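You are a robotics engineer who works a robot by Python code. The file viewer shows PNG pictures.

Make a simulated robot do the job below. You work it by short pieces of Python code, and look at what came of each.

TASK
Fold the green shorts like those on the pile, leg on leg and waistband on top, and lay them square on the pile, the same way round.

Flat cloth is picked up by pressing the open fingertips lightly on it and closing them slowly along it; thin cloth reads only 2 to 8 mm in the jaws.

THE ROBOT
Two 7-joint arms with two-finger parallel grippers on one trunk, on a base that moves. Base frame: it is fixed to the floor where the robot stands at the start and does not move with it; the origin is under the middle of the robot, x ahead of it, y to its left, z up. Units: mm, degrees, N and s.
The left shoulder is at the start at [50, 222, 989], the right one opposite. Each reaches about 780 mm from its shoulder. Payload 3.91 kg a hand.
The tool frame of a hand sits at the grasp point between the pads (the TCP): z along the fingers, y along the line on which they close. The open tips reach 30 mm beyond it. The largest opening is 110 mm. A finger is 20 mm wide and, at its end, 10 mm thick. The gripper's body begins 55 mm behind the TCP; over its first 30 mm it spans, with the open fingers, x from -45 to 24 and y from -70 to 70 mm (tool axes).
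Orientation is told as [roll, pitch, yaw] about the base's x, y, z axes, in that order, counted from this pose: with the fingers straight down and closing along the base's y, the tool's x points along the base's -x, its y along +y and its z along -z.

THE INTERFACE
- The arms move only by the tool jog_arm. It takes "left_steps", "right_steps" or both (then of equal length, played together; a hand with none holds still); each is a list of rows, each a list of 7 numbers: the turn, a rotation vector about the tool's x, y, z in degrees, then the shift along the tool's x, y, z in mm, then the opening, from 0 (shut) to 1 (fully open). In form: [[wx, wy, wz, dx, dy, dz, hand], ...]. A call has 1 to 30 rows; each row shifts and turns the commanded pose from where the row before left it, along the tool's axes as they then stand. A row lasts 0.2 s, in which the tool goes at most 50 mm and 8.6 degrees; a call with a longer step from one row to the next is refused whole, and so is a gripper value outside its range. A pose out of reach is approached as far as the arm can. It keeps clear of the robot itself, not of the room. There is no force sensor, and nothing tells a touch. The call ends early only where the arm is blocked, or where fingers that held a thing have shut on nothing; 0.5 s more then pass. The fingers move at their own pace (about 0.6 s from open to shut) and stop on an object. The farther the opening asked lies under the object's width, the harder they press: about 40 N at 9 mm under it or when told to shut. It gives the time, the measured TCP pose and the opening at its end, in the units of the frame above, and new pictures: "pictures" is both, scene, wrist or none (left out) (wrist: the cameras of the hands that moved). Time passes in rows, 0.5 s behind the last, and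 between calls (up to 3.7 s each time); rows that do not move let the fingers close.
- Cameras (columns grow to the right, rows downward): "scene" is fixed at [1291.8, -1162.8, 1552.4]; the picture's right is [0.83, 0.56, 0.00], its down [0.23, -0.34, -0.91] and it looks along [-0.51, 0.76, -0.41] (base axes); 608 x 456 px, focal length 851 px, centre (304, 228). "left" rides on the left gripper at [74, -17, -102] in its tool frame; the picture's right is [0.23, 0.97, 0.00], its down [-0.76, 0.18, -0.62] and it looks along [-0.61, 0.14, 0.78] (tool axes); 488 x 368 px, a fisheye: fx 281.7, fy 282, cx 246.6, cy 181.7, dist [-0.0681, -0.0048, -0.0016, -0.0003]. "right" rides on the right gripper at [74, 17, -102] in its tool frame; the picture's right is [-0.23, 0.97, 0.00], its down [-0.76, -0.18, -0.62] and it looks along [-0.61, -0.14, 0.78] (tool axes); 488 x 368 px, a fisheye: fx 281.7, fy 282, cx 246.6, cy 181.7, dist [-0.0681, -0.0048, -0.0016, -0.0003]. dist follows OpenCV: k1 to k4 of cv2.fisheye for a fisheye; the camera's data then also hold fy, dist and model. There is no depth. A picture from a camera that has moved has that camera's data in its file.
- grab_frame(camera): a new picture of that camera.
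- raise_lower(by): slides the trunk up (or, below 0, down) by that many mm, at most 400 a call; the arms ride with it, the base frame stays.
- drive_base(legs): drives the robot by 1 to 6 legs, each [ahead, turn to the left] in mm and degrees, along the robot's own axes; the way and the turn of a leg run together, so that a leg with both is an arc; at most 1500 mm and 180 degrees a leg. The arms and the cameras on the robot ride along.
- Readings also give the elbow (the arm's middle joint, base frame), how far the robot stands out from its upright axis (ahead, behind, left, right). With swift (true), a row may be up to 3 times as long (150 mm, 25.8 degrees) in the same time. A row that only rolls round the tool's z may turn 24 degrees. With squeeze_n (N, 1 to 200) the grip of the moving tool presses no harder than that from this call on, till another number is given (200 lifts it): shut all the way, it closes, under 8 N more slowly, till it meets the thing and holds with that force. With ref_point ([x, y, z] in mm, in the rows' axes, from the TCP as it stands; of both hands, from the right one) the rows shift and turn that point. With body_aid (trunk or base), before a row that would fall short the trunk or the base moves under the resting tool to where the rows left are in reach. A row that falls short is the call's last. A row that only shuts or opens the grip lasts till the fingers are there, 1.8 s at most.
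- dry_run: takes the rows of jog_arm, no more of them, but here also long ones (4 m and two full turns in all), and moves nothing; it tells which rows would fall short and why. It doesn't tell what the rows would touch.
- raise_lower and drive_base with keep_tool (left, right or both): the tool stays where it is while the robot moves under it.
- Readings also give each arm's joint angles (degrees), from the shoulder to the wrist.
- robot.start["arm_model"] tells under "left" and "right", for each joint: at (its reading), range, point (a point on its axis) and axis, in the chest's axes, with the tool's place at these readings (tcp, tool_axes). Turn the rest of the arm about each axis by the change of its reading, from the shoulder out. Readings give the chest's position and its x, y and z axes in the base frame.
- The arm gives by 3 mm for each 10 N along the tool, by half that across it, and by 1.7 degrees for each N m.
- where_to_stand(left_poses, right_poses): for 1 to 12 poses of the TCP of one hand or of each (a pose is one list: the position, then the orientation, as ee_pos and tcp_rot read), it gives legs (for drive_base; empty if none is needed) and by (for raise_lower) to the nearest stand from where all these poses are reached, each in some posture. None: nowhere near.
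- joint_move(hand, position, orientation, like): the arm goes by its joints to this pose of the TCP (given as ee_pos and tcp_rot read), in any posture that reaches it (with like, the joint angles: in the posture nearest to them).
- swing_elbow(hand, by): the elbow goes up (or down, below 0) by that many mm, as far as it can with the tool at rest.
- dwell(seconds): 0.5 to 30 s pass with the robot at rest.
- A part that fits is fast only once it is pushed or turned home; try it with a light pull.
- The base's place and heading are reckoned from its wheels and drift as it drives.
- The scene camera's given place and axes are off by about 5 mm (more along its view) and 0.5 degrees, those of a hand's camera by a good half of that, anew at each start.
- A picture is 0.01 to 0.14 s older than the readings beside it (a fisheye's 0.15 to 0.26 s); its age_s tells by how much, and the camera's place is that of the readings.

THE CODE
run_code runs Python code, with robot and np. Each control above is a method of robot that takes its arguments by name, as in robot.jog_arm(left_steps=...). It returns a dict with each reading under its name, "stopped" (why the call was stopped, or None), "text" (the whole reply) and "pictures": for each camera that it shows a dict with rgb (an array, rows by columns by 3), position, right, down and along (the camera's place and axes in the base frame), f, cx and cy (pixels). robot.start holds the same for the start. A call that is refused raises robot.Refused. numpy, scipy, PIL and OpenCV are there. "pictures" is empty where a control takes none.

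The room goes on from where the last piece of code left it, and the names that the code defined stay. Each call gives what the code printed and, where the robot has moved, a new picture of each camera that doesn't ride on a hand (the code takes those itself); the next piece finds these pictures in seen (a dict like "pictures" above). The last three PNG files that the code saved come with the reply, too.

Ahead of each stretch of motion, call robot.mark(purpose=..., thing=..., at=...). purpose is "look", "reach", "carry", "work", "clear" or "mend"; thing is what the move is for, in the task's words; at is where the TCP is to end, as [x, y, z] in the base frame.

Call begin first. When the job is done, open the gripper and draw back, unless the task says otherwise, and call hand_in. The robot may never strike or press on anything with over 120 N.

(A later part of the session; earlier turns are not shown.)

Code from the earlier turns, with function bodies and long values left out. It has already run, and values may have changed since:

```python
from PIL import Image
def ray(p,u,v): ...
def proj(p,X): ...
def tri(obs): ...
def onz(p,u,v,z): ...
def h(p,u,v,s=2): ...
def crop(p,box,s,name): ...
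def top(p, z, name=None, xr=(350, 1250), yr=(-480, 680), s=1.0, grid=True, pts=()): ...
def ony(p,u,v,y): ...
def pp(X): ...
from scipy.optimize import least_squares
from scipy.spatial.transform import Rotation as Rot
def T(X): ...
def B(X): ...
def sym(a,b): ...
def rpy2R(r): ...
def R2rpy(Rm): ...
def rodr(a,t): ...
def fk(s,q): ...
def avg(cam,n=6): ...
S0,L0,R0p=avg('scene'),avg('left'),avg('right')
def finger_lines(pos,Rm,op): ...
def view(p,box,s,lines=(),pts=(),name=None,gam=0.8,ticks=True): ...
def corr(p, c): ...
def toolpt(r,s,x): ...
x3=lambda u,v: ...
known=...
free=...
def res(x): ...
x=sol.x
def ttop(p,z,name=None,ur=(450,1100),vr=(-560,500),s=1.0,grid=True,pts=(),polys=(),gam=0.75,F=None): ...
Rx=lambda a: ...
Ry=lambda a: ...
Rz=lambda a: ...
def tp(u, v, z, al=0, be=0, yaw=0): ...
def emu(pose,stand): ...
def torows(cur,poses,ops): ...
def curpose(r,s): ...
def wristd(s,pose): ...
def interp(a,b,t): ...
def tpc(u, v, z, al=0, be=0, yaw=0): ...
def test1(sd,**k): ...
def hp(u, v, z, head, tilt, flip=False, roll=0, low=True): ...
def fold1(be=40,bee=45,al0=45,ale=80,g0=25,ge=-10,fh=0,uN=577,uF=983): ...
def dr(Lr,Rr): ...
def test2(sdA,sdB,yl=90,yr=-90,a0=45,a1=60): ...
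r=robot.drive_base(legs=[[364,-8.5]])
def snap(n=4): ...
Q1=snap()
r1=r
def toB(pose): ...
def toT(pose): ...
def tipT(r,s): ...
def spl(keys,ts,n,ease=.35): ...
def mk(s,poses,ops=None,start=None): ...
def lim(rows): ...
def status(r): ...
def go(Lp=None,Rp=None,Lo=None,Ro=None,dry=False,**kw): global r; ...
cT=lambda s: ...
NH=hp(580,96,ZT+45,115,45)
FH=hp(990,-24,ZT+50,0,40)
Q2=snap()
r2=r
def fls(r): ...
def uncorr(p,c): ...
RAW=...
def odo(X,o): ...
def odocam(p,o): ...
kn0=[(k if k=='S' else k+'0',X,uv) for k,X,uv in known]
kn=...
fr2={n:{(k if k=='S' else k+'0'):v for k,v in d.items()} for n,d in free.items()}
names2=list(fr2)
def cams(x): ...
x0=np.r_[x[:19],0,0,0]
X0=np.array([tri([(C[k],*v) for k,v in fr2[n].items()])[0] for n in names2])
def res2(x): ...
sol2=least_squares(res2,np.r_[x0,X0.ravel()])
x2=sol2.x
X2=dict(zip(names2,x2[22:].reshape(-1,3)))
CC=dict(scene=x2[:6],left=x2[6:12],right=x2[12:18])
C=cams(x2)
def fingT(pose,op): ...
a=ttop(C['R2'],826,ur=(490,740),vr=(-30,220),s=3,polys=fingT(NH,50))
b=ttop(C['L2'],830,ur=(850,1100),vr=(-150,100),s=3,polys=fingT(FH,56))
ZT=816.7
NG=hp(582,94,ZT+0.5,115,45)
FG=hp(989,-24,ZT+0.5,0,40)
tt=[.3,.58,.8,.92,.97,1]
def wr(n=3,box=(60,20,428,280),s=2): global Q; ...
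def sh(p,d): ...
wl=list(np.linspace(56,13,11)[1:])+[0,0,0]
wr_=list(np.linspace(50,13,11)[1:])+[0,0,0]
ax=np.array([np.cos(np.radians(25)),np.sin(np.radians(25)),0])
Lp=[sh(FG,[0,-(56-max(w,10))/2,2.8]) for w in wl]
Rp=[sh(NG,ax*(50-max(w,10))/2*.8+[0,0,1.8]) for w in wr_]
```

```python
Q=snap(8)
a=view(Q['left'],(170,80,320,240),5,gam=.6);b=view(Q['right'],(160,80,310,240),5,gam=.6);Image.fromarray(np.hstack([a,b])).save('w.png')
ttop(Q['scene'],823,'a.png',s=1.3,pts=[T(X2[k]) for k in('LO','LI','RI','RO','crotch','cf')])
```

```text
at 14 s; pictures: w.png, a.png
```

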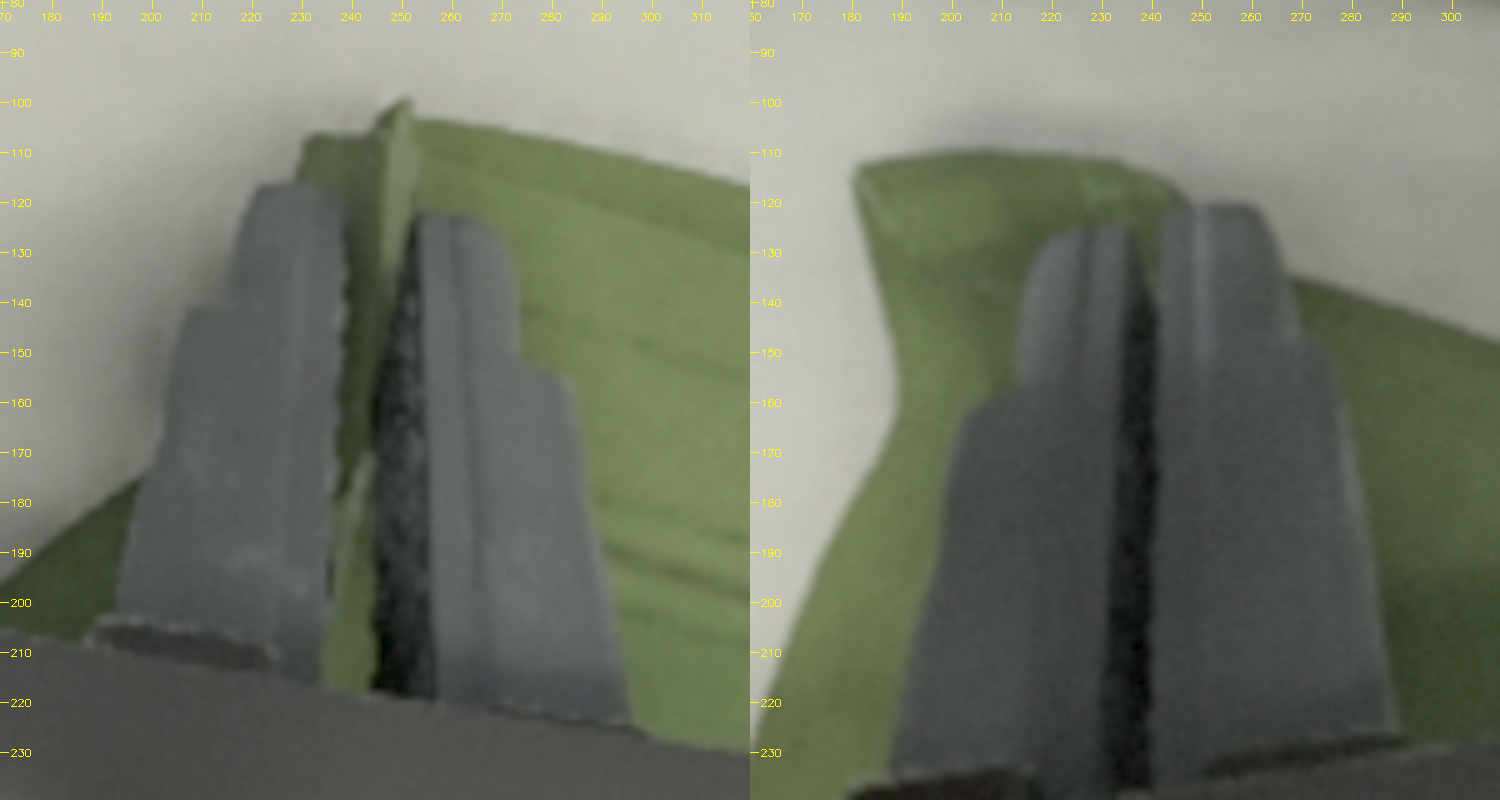

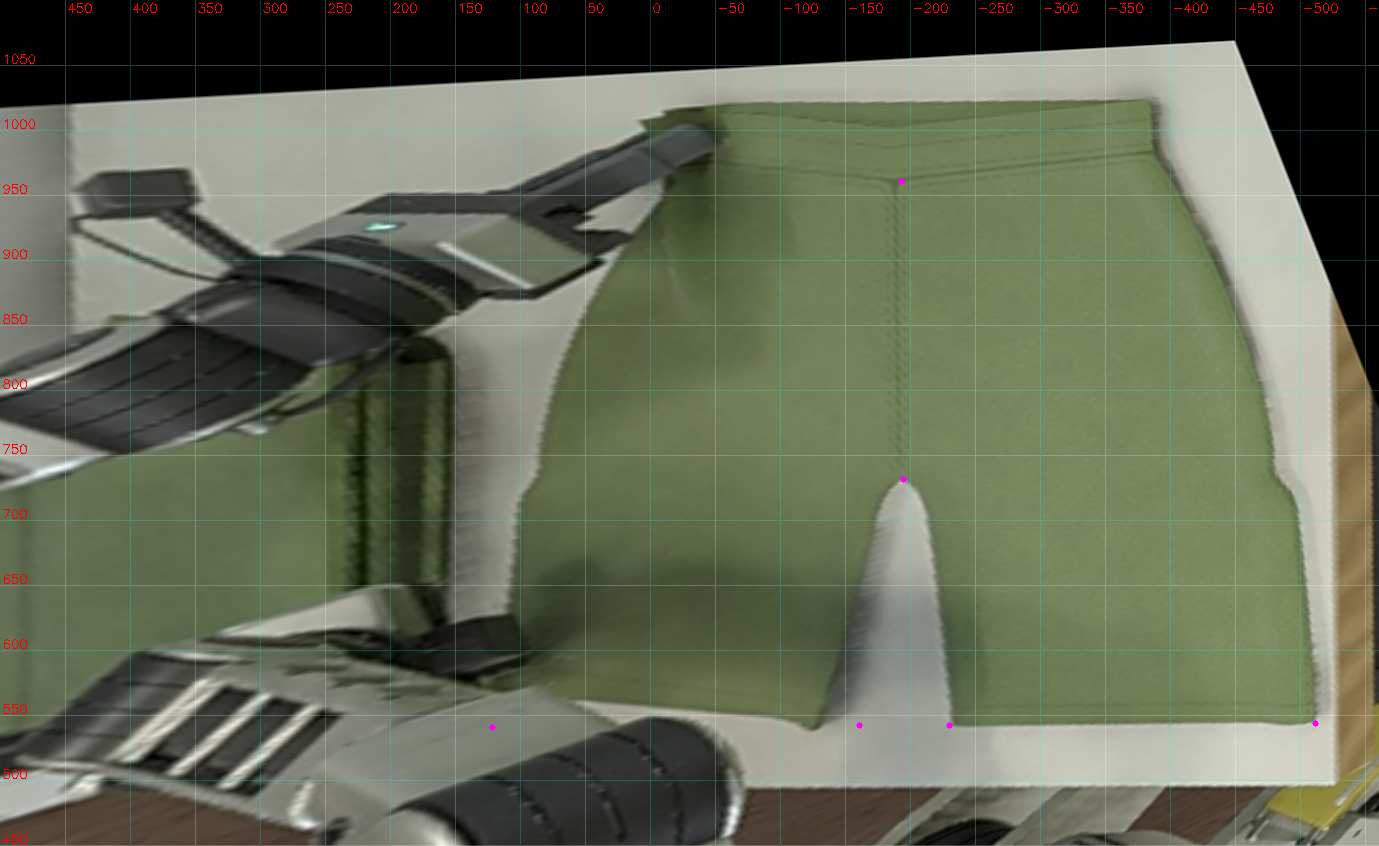

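```python
VC=-194.5
def f1(ph,Dn=296,Df=147,rollF=0,ale=78,ge=-8):
    rr=np.interp(ph,[0,8,20,45,70,90,120,150,180],[1,.95,.87,.82,.86,.90,.91,.89,.84]);rf=np.interp(ph,[0,8,20,45,70,90,120,150,180],[1,.97,.91,.86,.88,.92,.94,.95,.95])
    c,s=np.cos(np.radians(ph)),np.sin(np.radians(ph))
    a=np.interp(ph,[0,20,90,150,180],[0,.05,.55,1,1]);b=np.interp(ph,[0,85,150,180],[0,0,1,1])
    dd=abs(Dn*rr-Df*rf);uN=min(597,989-np.sqrt(414**2-dd**2)+2)
    N=hp(uN,VC+Dn*rr*c,821+Dn*rr*s,115+(90+ge-115)*b,45+(ale-45)*a)
    F=hp(989,VC+Df*rf*c,823+Df*rf*s,0,40+3*a,roll=rollF*np.interp(ph,[0,30,150],[0,0,1]))
    return F,N
for rollF in (0,10,20):
    ps=[f1(p,rollF=rollF) for p in np.linspace(0,174,30)[1:]]
    go([p[0] for p in ps],[p[1] for p in ps],dry=True)
print([ (p,f1(p)[1][0].round()) for p in (0,45,90,135,174)])
```

```text
[(np.float64(0.1), np.float64(18.6)), (np.float64(3.4), np.float64(33.9))] every row is in reach
[(np.float64(0.5), np.float64(18.6)), (np.float64(3.4), np.float64(33.9))] every row is in reach
[(np.float64(1.0), np.float64(18.6)), (np.float64(3.4), np.float64(33.9))] left hand would fall short: row 24, 25, 26, 27, 29 (row 24: joint 2 at its end (1 is at the shoulder); short by 14.0 mm and 1.0 degrees; no clear posture reaches the last pose from here; it does with the base 200.0 mm ahead and 0.0 to the left and the trunk moved by -150.0; with body_aid the robot looks for a place from which the rows are in reach)
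[(0, array([603.,  89., 849.])), (45, array([ 601.,  -39., 1019.])), (90, array([ 606., -215., 1110.])), (135, array([ 597., -409., 1027.])), (174, array([ 589., -472.,  863.]))]
at 14 s; pictures: scene
```

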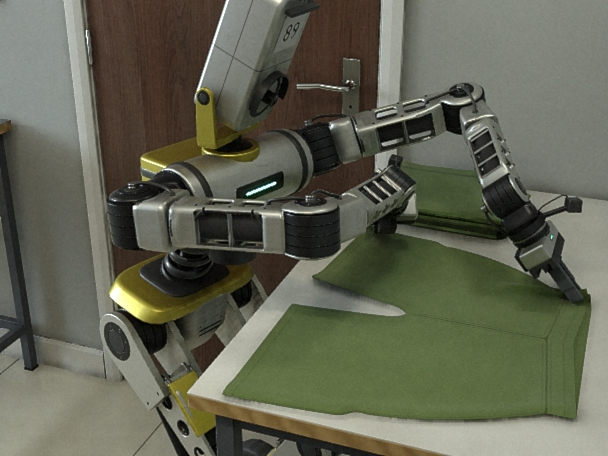

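```python
robot.mark(purpose='work',thing='green shorts: fold leg on leg',at=[float(a) for a in toB(f1(174)[1])[0]])
ps=[f1(p,rollF=10) for p in [1.5,4,8,13,19,25,31,37,42,46]]
go([p[0] for p in ps],[p[1] for p in ps])
wr()
view(Q['scene'],(200,60,608,440),3,name='a.png')
```

```text
t 16.4 stopped None chest [356.2, -26.0, 989.3]
left tip [ 996.6 -107.8  921.1] meas-cmd [ 0.2 -1.1  0.5] rot [ 0.3  0.  -0. ] open 5.2 elbow [ 732.  148. 1111.] q [119.9, 33.4, -115.1, 88.7, -105.3, 72.8, 77.0]
right tip [ 591.5  -19.9 1003.8] meas-cmd [ 0.2  0.2 -0. ] rot [-0.  -0.1  0.2] open 1.8 elbow [ 577. -443. 1062.] q [103.2, 6.6, -74.9, 98.8, -39.6, 63.3, -43.6]
at 17 s; pictures: scene, w.png, a.png
```

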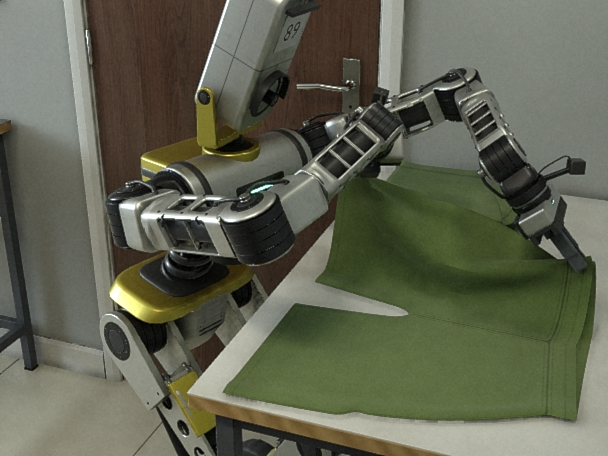

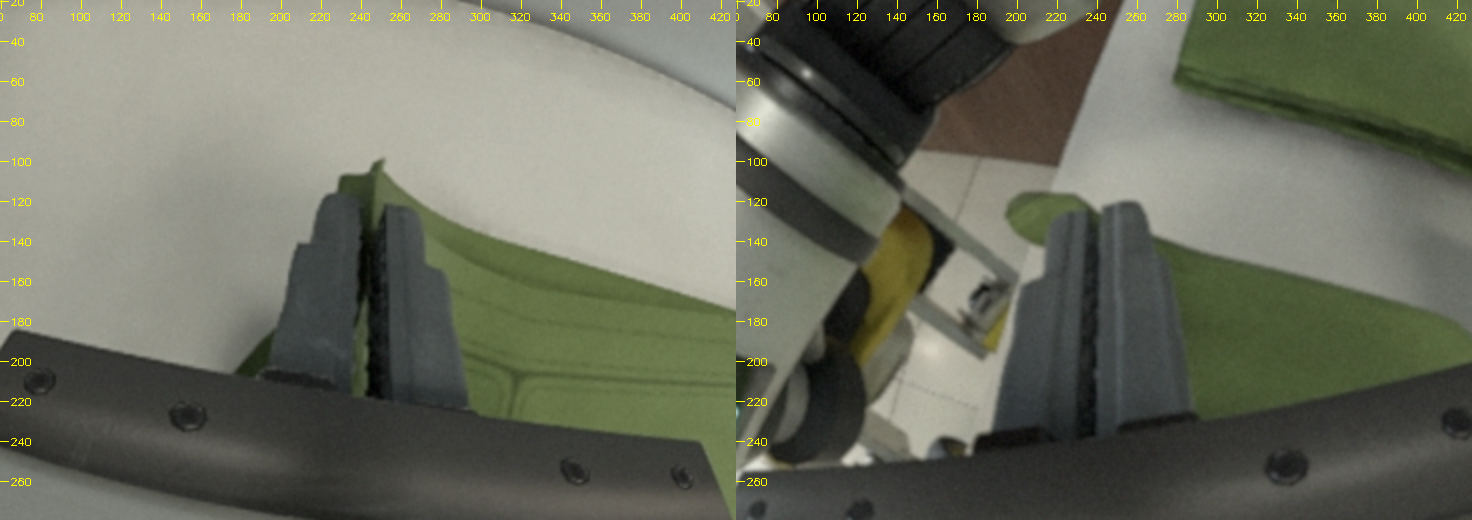

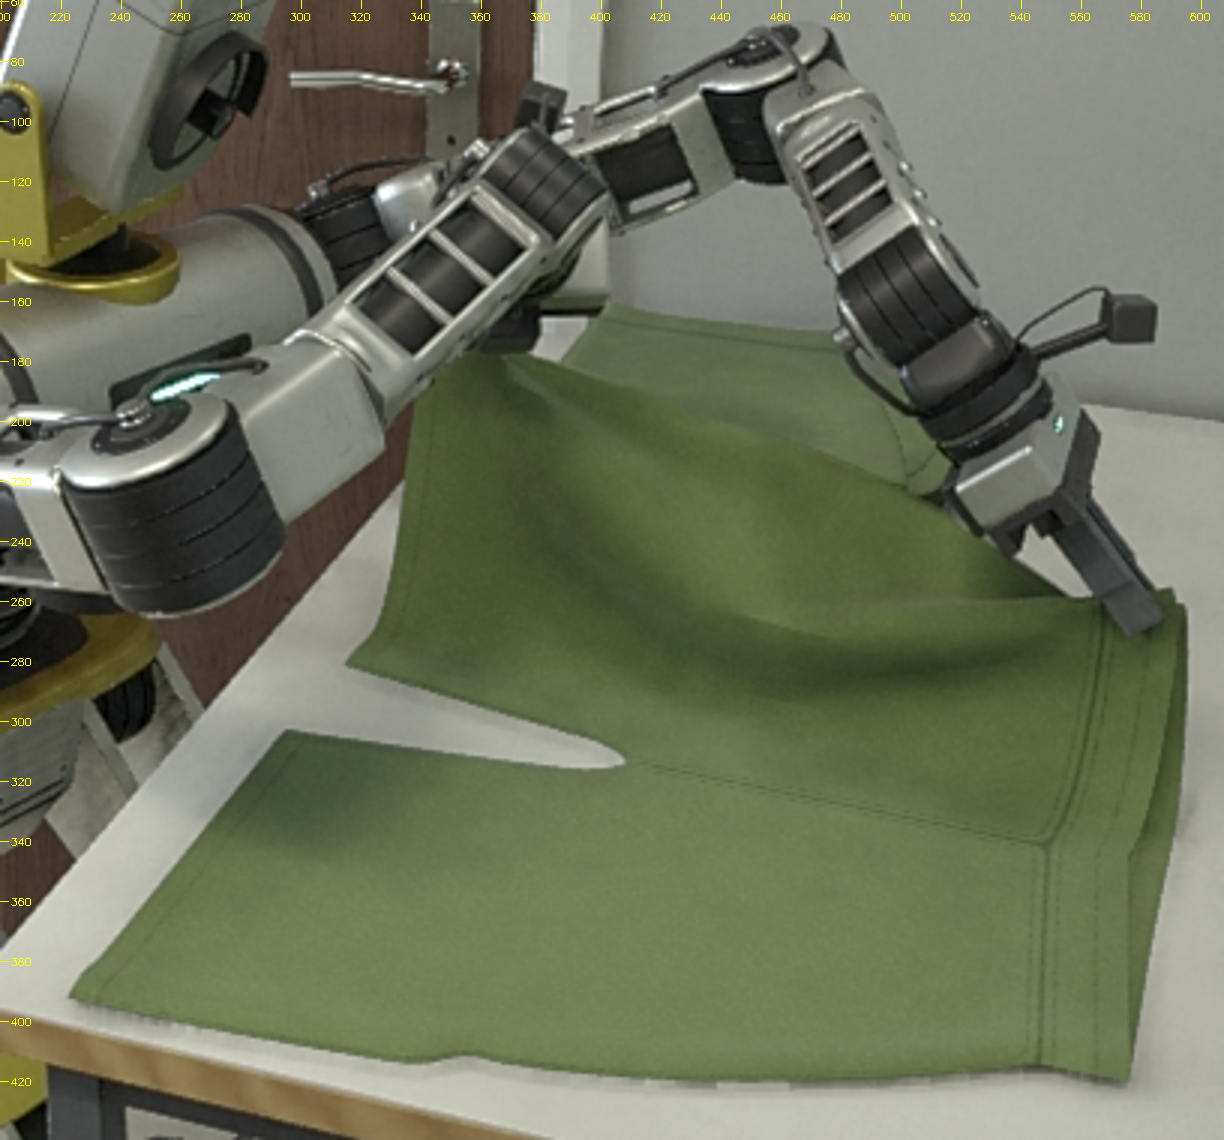

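```python
ps=[f1(p,rollF=10) for p in [49,54,60,66,72,78,84,90,96,102,108,113,117]]
go([p[0] for p in ps],[p[1] for p in ps])
wr()
view(Q['scene'],(200,60,608,440),3,name='a.png')
REF=[T(X2[k]) for k in('LO','LI','RI','RO','crotch','cf')]+[(1022,-388)]
ttop(Q['scene'],823,'b.png',s=1.3,pts=REF,vr=(-560,200))
```

```text
t 20.7 stopped None chest [356.2, -26.0, 989.2]
left tip [ 996.4 -258.9  952.8] meas-cmd [ 0.2 -0.9  0.2] rot [-0.1  0.  -0.2] open 5.2 elbow [ 719.  -21. 1104.] q [114.0, 0.8, -110.9, 51.7, -100.5, 79.5, 68.1]
right tip [ 596.8 -313.1 1069.7] meas-cmd [ 0.3  0.2 -0.5] rot [-0.   0.1  0.2] open 1.8 elbow [ 402. -613.  993.] q [87.8, 55.2, -56.2, 101.8, -21.1, 85.6, -54.0]
at 22 s; pictures: scene, w.png, a.png, b.png
```

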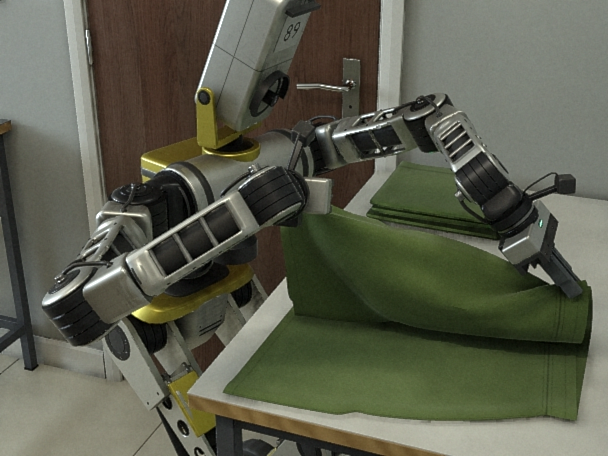

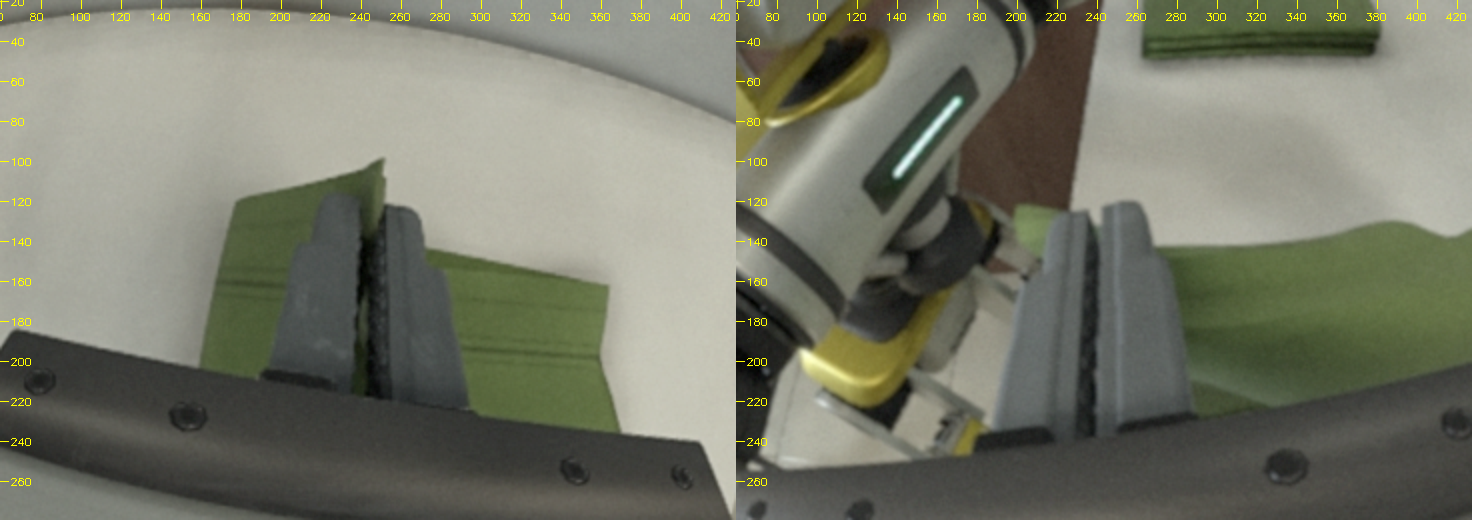

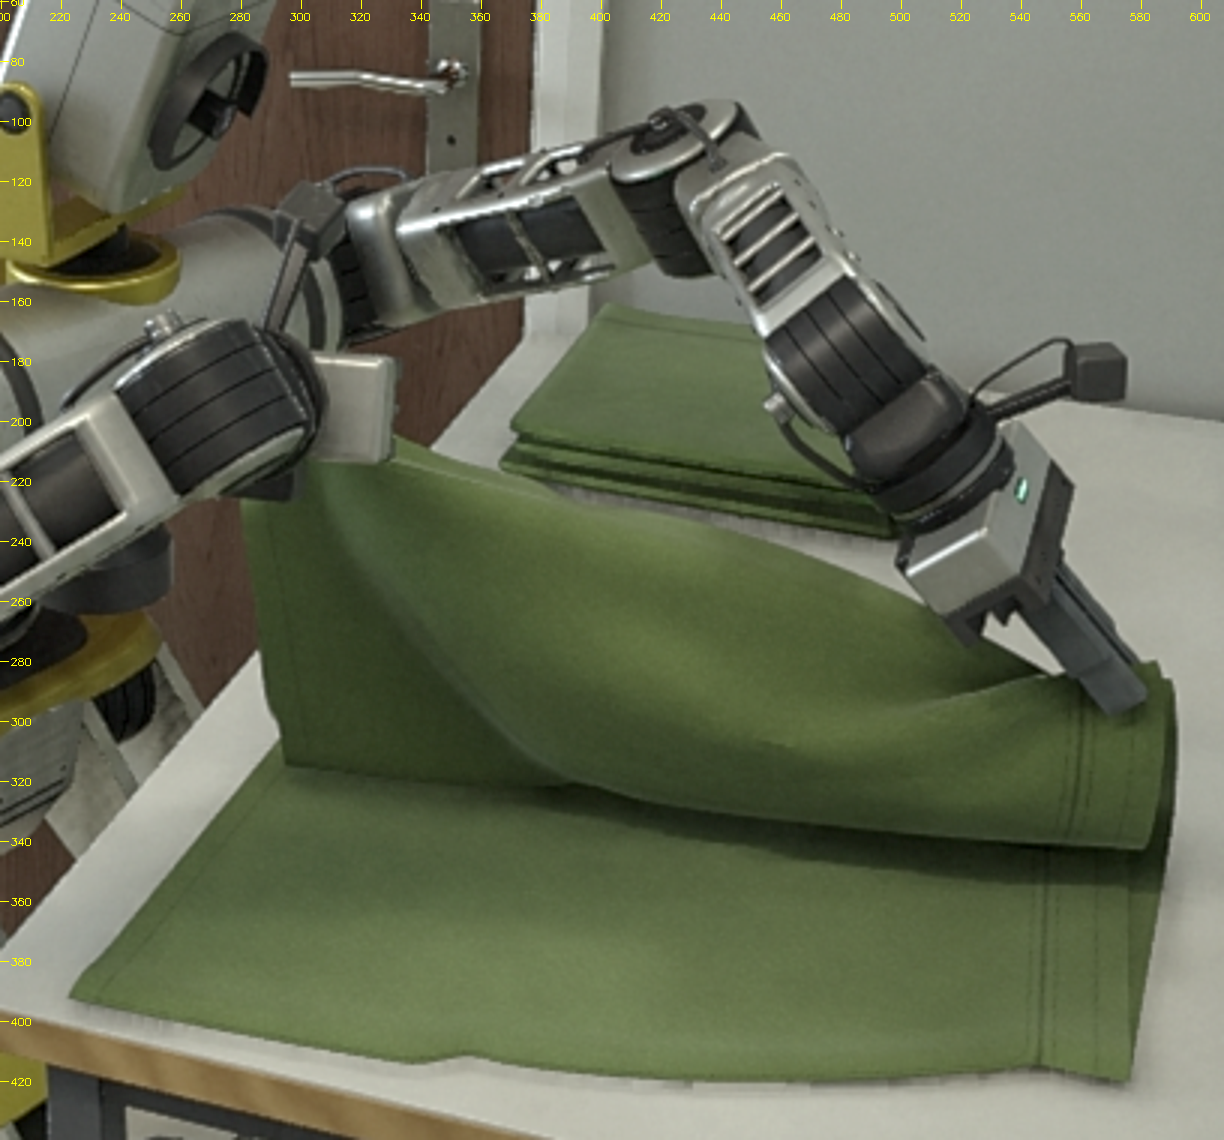

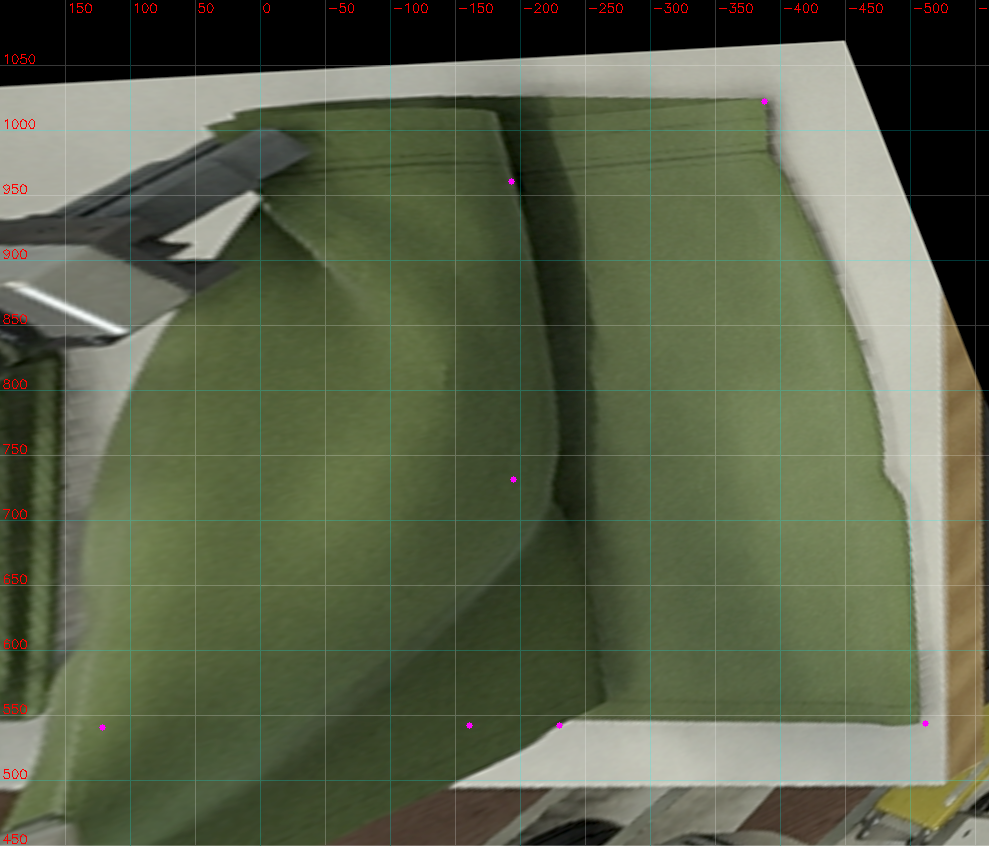

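```python
Q=snap(6)
view(Q['right'],(0,0,488,300),3,name='a.png',gam=.6);view(Q['left'],(0,0,488,300),3,name='b.png',gam=.6)
view(Q['scene'],(260,180,608,360),4,name='c.png',gam=.6)
```

```text
at 22 s; pictures: a.png, b.png, c.png
```

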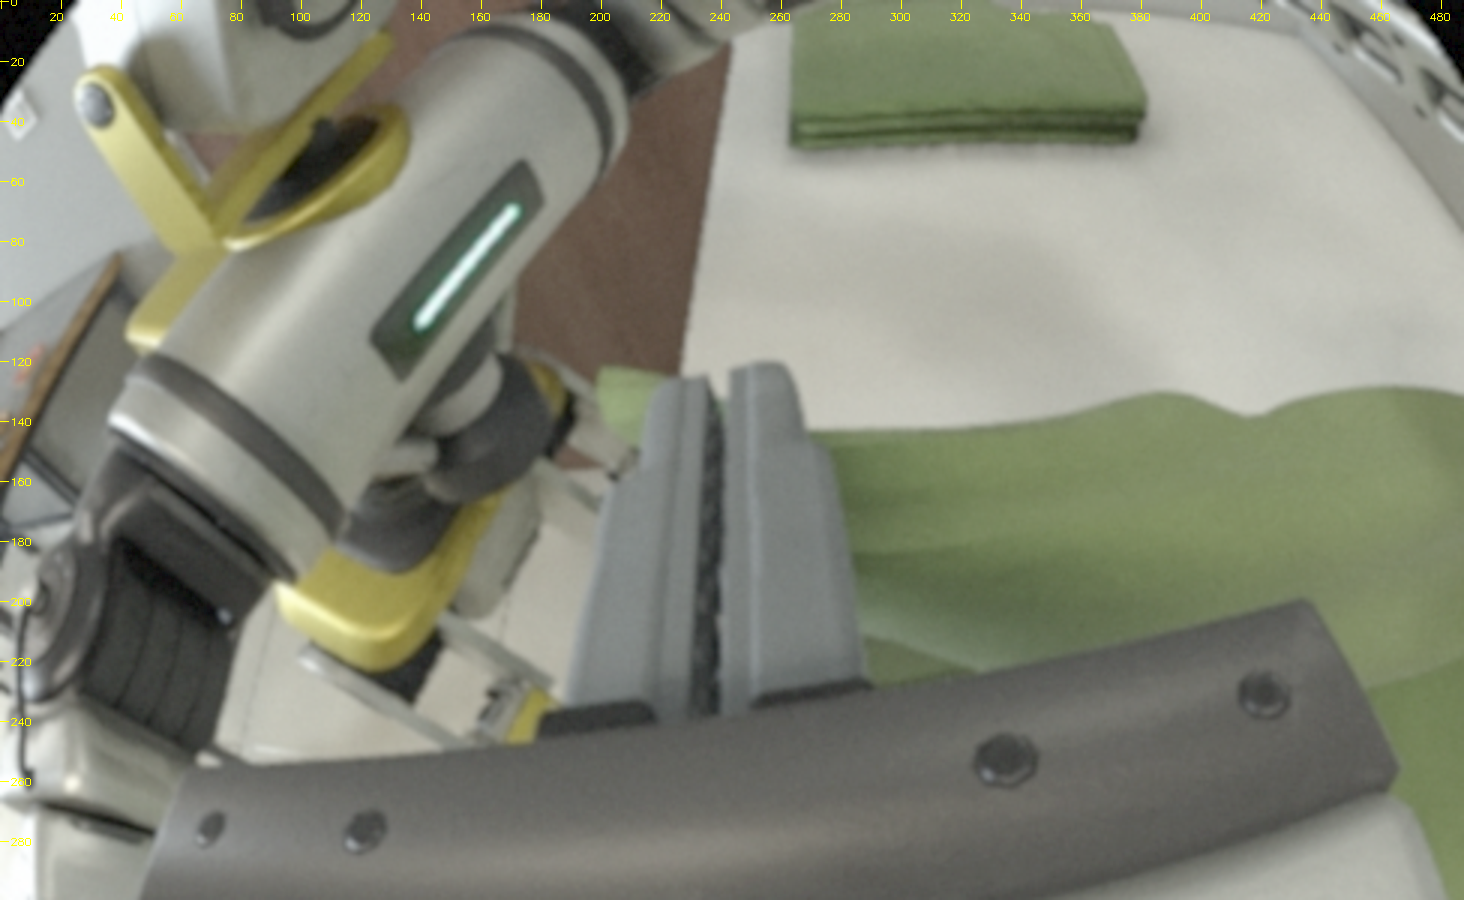

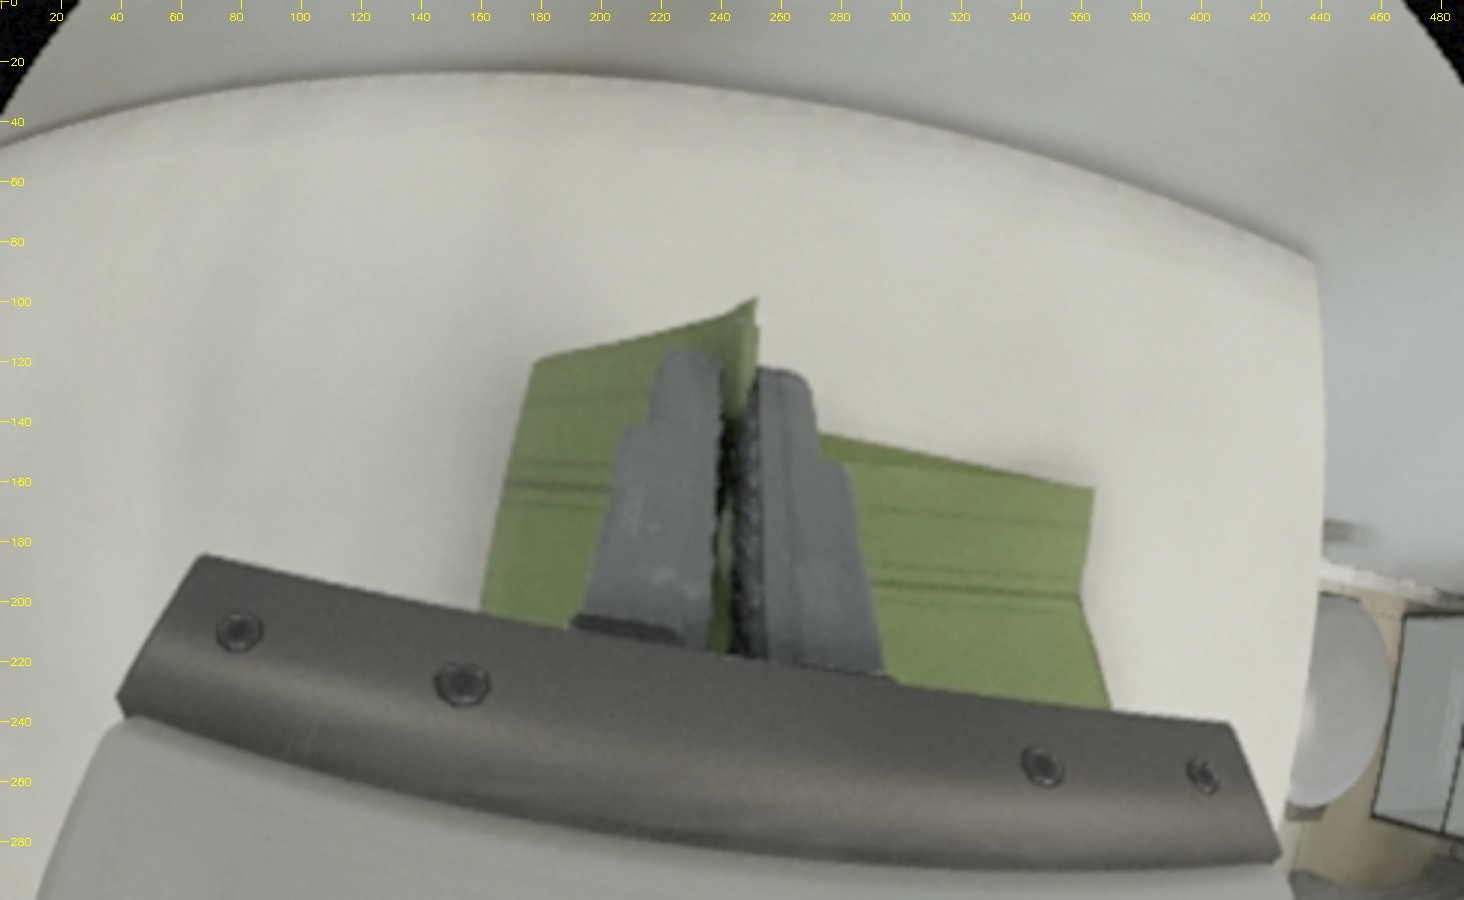

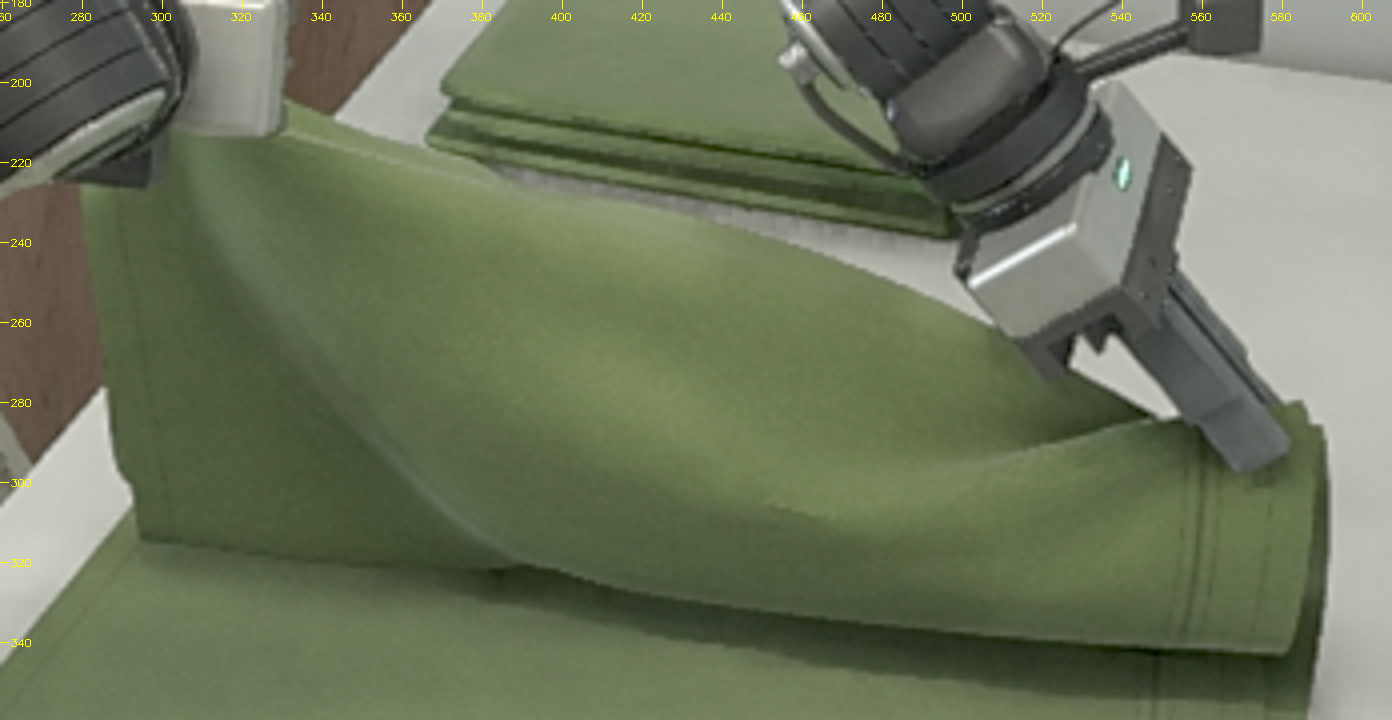

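```python
def match(pa,A,pb,Bc):
    Bc=np.array(Bc,float);t=np.linspace(0,len(Bc)-1,400);Bd=np.stack([np.interp(t,range(len(Bc)),Bc[:,i]) for i in(0,1)],1)
    for a in A:
        best=min((np.abs(e).sum(),tuple(T(X).round())) for X,e in (tri([(pa,*a),(pb,*b)]) for b in Bd))
        print(a,np.round(best[0],1),np.array(best[1]))
match(Q['right'],[(300,143),(340,141),(390,130),(415,138),(440,131),(460,128),(487,132)],Q['scene'],[(320,201),(333,206),(360,214),(385,225),(400,229),(420,231.5),(440,235),(480,248),(510,262),(548,283)])
print(tipT(r,'left'),tipT(r,'right'))
for z in (830,860,890): print(z,[T(onz(Q['scene'],*uv,z)).round() for uv in((294.5,314),(390,320),(440,331),(520,339))])
```

```text
(300, 143) 0.2 [ 625. -299. 1048.]
(340, 141) 0.3 [ 651. -293. 1040.]
(390, 130) 0.0 [ 698. -264. 1014.]
(415, 138) 0.0 [ 719. -272. 1014.]
(440, 131) 0.0 [ 753. -259. 1007.]
(460, 128) 0.0 [ 783. -252. 1004.]
(487, 132) 0.1 [ 834. -246.  993.]
[ 996.38366524 -258.93820835  952.77688717] [ 596.77312123 -313.12601279 1069.6904604 ]
830 [array([ 564., -275.,  830.]), array([ 717., -236.,  830.]), array([ 801., -239.,  830.]), array([ 924., -217.,  830.])]
860 [array([ 583., -323.,  860.]), array([ 729., -285.,  860.]), array([ 810., -288.,  860.]), array([ 928., -266.,  860.])]
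890 [array([ 602., -370.,  890.]), array([ 742., -334.,  890.]), array([ 819., -337.,  890.]), array([ 931., -316.,  890.])]
at 22 s; pictures: none, as the robot has not moved
```

```python
def f1b(ph,Dn=296,Df=147):
    rr=np.interp(ph,[117,130,150,165,180],[.909,.925,.915,.89,.87]);rf=np.interp(ph,[117,135,180],[.938,.97,.97])
    c,s=np.cos(np.radians(ph)),np.sin(np.radians(ph))
    al=np.interp(ph,[117,150,180],[69.8,86,86]);hd=np.interp(ph,[117,150,180],[98.8,84,84])
    dd=abs(Dn*rr-Df*rf);uN=min(597,989-np.sqrt(414**2-dd**2)+1)
    return hp(989,VC+Df*rf*c,823+Df*rf*s,0,np.interp(ph,[117,150],[42.3,44]),roll=np.interp(ph,[117,150],[7.3,12])),hp(uN,VC+Dn*rr*c,821+Dn*rr*s,hd,al,low=False)
def f1c(ph):
    F,N=f1b(ph);return F,(N[0]+10*N[1][:,0]*np.interp(ph,[117,150],[1,.5]),N[1])
ps=[f1c(p) for p in [120,125,131,137,143,149,154,158,161,163]]
print(cT('right')[0],f1c(117)[1][0])
go([p[0] for p in ps],[p[1] for p in ps],dry=True)
ps2=[f1c(p) for p in np.linspace(120,174,14)]
go([p[0] for p in ps2],[p[1] for p in ps2],dry=True)
```

```text
[ 600.76106548 -341.07762944 1080.46764079] [ 600.77902686 -341.06352825 1080.48165562]
[(np.float64(0.9), np.float64(15.3)), (np.float64(4.0), np.float64(30.9))] left hand would fall short: row 8 (row 8: joint 2 at its end (1 is at the shoulder); short by 8.0 mm and 0.0 degrees; no clear posture reaches the last pose from here; it does with the base 100.0 mm ahead and 0.0 to the left; it does with the tool turned by [-11.0, -21.0, -19.0] degrees about the base axes; with body_aid the robot looks for a place from which the rows are in reach)
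[(np.float64(0.6), np.float64(10.6)), (np.float64(2.8), np.float64(21.4))] left hand would fall short: row 10, 12 (row 10: joint 2 at its end (1 is at the shoulder); short by 8.0 mm and 0.0 degrees; no clear posture reaches the last pose from here; it does with the base 100.0 mm ahead and 0.0 to the left; it does with the tool turned by [-11.0, -21.0, -19.0] degrees about the base axes; with body_aid the robot looks for a place from which the rows are in reach)
at 22 s; pictures: scene
```

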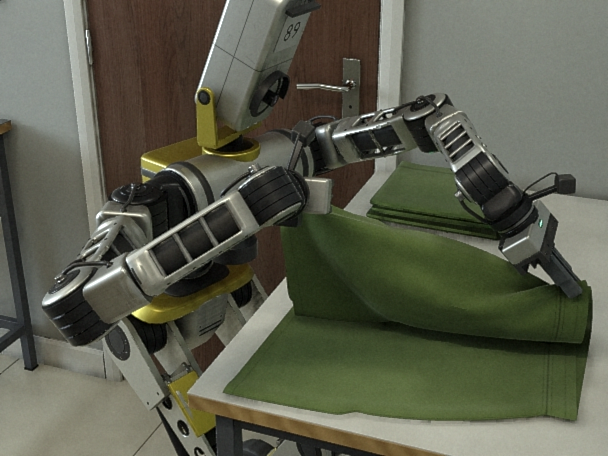

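```python
def f1c(ph,Df=147):
    F,N=f1b(ph);rf=np.interp(ph,[117,135,180],[.938,.97,.97]);c,s=np.cos(np.radians(ph)),np.sin(np.radians(ph))
    F=hp(989,VC+Df*rf*c,823+Df*rf*s,0,np.interp(ph,[117,150],[42.3,45]),roll=np.interp(ph,[117,150],[7.3,6]))
    return F,(N[0]+10*N[1][:,0]*np.interp(ph,[117,150],[1,.5]),N[1])
ps2=[f1c(p) for p in np.linspace(120,174,14)]
t=robot.dry_run(left_steps=mk('left',[p[0] for p in ps2]),right_steps=mk('right',[p[1] for p in ps2]))['text'];print(t)
if 'every row' in t:
    ps=[f1c(p) for p in [120,125,131,137,143,149,154,158,161,163]]
    go([p[0] for p in ps],[p[1] for p in ps])
    wr(box=(0,0,488,280))
    view(Q['scene'],(160,160,608,456),3,name='a.png',gam=.7)
```

```text
every row is in reach
t 24.1 stopped None chest [356.1, -26.1, 989.8]
left tip [ 996.2 -332.   872.1] meas-cmd [ 0.3 -0.4  0.4] rot [ 0.1 -0.1 -0.1] open 5.2 elbow [ 692. -101. 1035.] q [101.0, -15.8, -114.2, 29.5, -105.0, 72.3, 68.7]
right tip [ 594.7 -447.2  902.5] meas-cmd [ 0.3 -0.1 -0.8] rot [-0.1 -0.1 -0.1] open 1.8 elbow [ 287. -622.  946.] q [55.3, 75.7, -61.7, 93.2, -12.3, 88.2, -95.0]
at 24 s; pictures: scene, w.png, a.png
```

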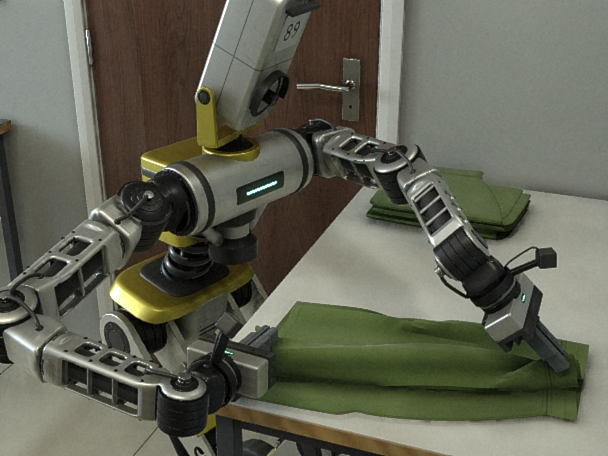

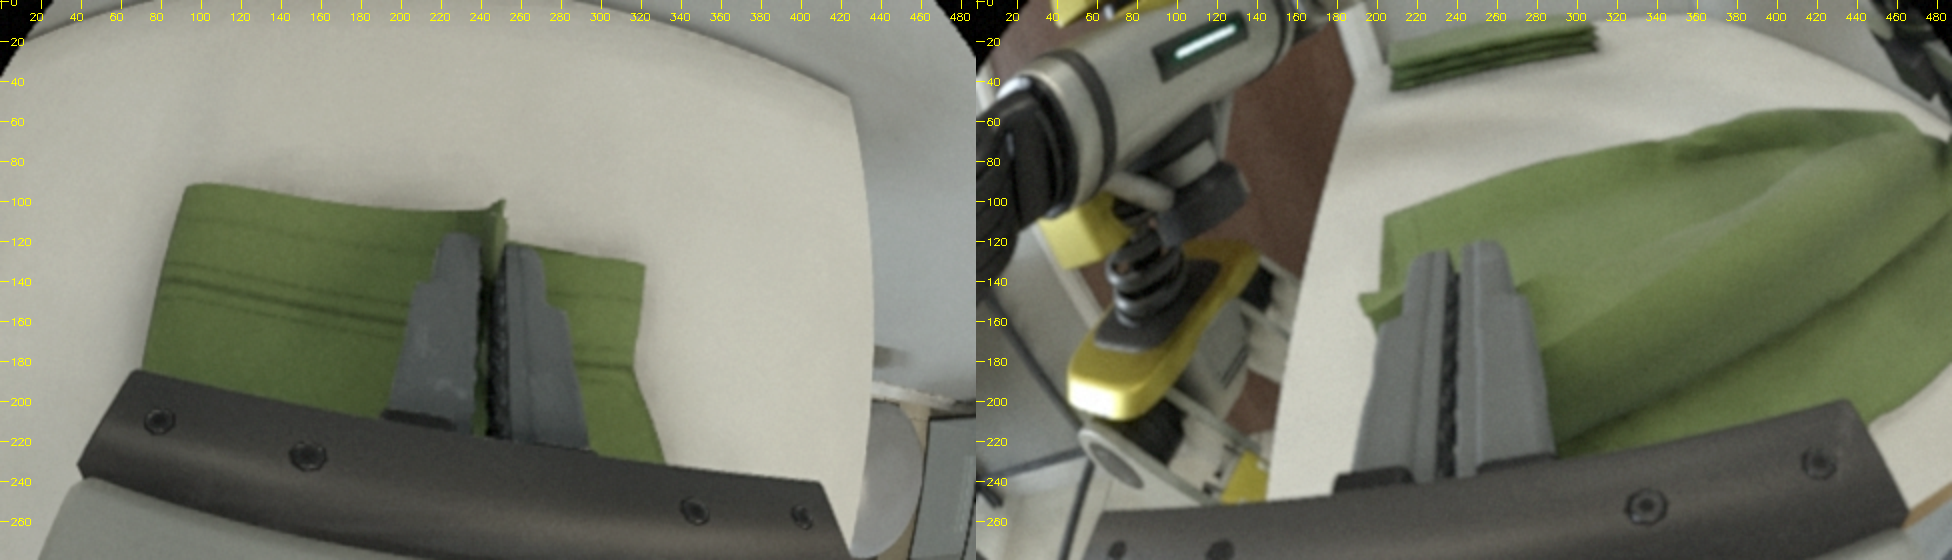

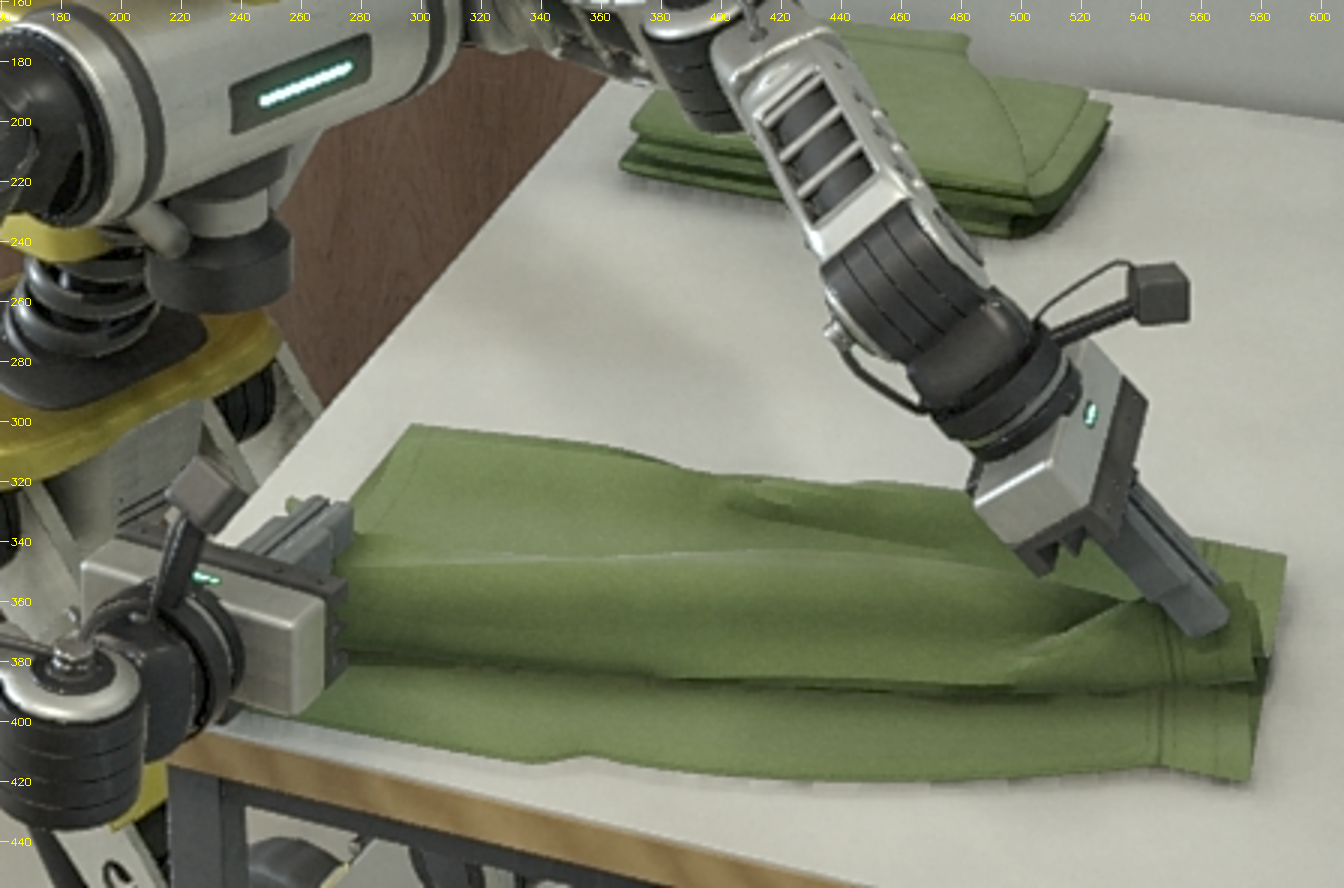

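```python
Q=snap(6)
match(Q['right'],[(290,174),(320,147),(350,125),(380,106),(420,85)],Q['scene'],[(279,347),(330,346),(380,344),(420,343),(450,344),(480,348),(530,360)])
X,e=tri([(Q['scene'],588.3,344.5),(Q['left'],93,92)]);print('fold apex at waist',T(X).round(1),e)
X,e=tri([(Q['scene'],576.3,419.5),(Q['left'],322,131)]);print('WR',T(X).round(1),e)
X,e=tri([(Q['scene'],296.6,300.8),(Q['right'],203.5,107.5)]);print('inner hem',T(X).round(1),e)
a=ttop(Q['scene'],826,s=1.6,pts=REF,vr=(-560,-100),ur=(480,1070));b=ttop(Q['right'],826,s=1.6,pts=REF,vr=(-560,-100),ur=(480,1070))
Image.fromarray(np.hstack([a,b])).save('b.png')
```

```text
(290, 174) 3.1 [ 614. -461.  887.]
(320, 147) 0.2 [ 637. -441.  882.]
(350, 125) 0.0 [ 666. -419.  877.]
(380, 106) 0.0 [ 701. -404.  877.]
(420, 85) 0.0 [ 748. -396.  886.]
fold apex at waist [1025.2 -211.5  840.3] [array([-0.1,  0.1]), array([-0.1, -0.3])]
WR [1024.7 -391.4  826.6] [array([-0.,  0.]), array([-0., -0.])]
inner hem [ 547.7 -224.3  824.6] [array([0., 0.]), array([-0., -0.])]
at 24 s; pictures: b.png
```

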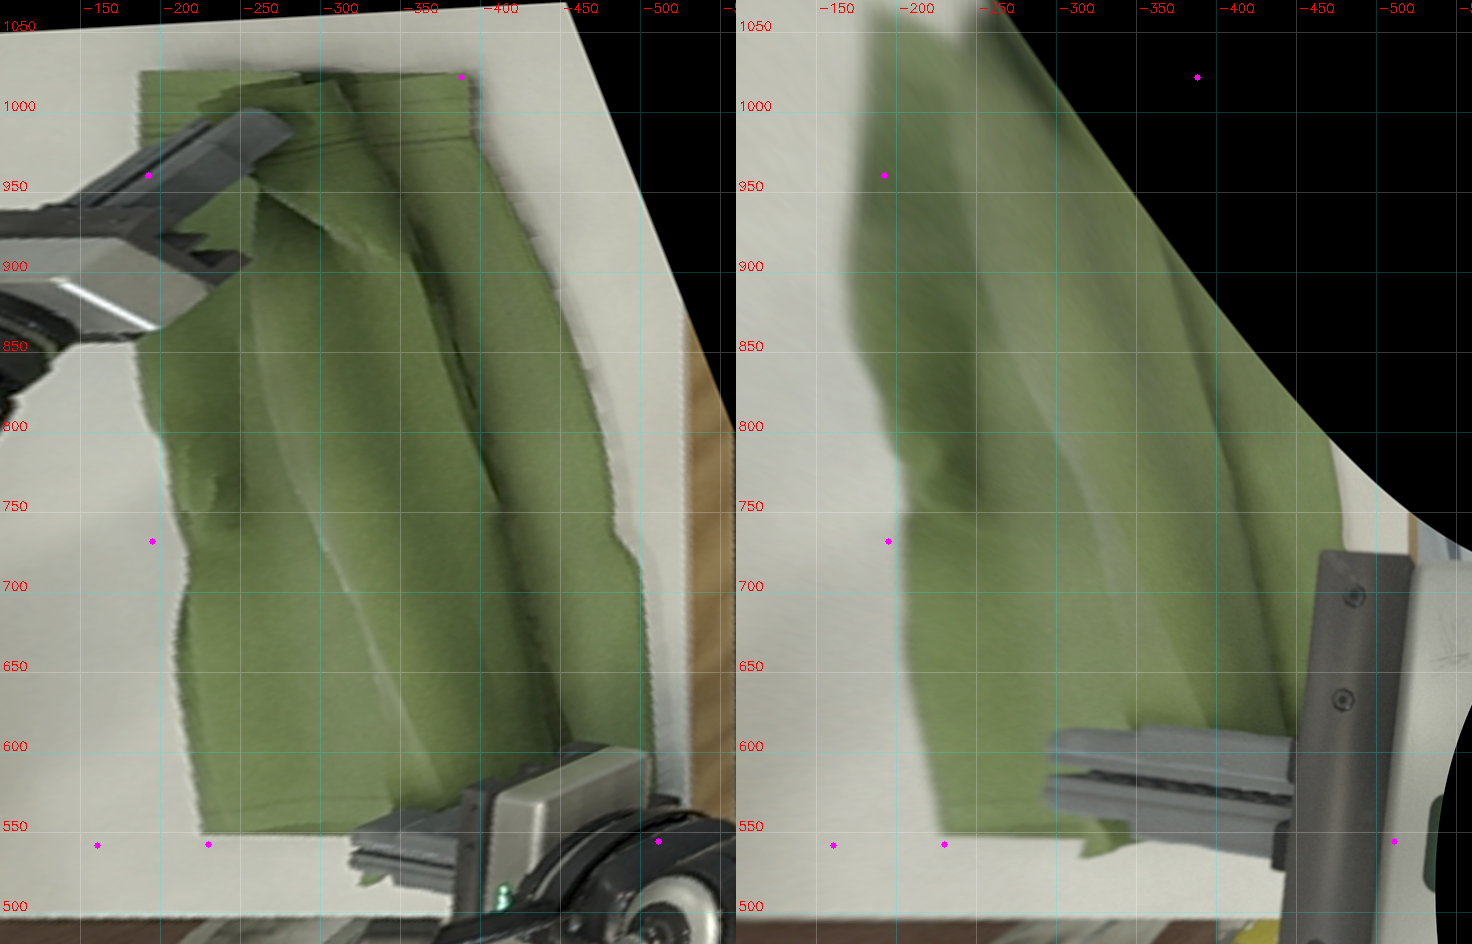

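```python
robot.mark(purpose='clear',thing='green shorts: waistband corner',at=[float(a) for a in toB(sh(cT('left'),[-20,10,60]))[0]])
l0=cT('left')
Lp=[l0,l0,sh(l0,[0,0,3]),sh(l0,[-2,0,12]),sh(l0,[-7,2,28]),sh(l0,[-14,6,46]),sh(l0,[-20,10,60])]
go(Lp,None,[18,32,46,58,64,64,64])
wr(box=(0,0,488,280))
view(Q['scene'],(160,160,608,456),3,name='a.png',gam=.7)
```

```text
t 26.2 stopped None chest [356.3, -26.1, 989.8]
left tip [ 976.5 -321.7  931.9] meas-cmd [ 0.5 -0.   0.2] rot [-0.  -0.1 -0.1] open 64.2 elbow [ 698.  -77. 1080.] q [109.6, -10.9, -111.3, 40.7, -102.9, 78.3, 70.8]
right tip [ 594.9 -447.2  903.3] meas-cmd [ 0.5 -0.1  0. ] rot [-0.1 -0.1 -0.1] open 1.8 elbow [ 287. -623.  946.] q [55.4, 75.7, -61.6, 93.2, -12.3, 88.2, -94.9]
at 26 s; pictures: scene, w.png, a.png
```

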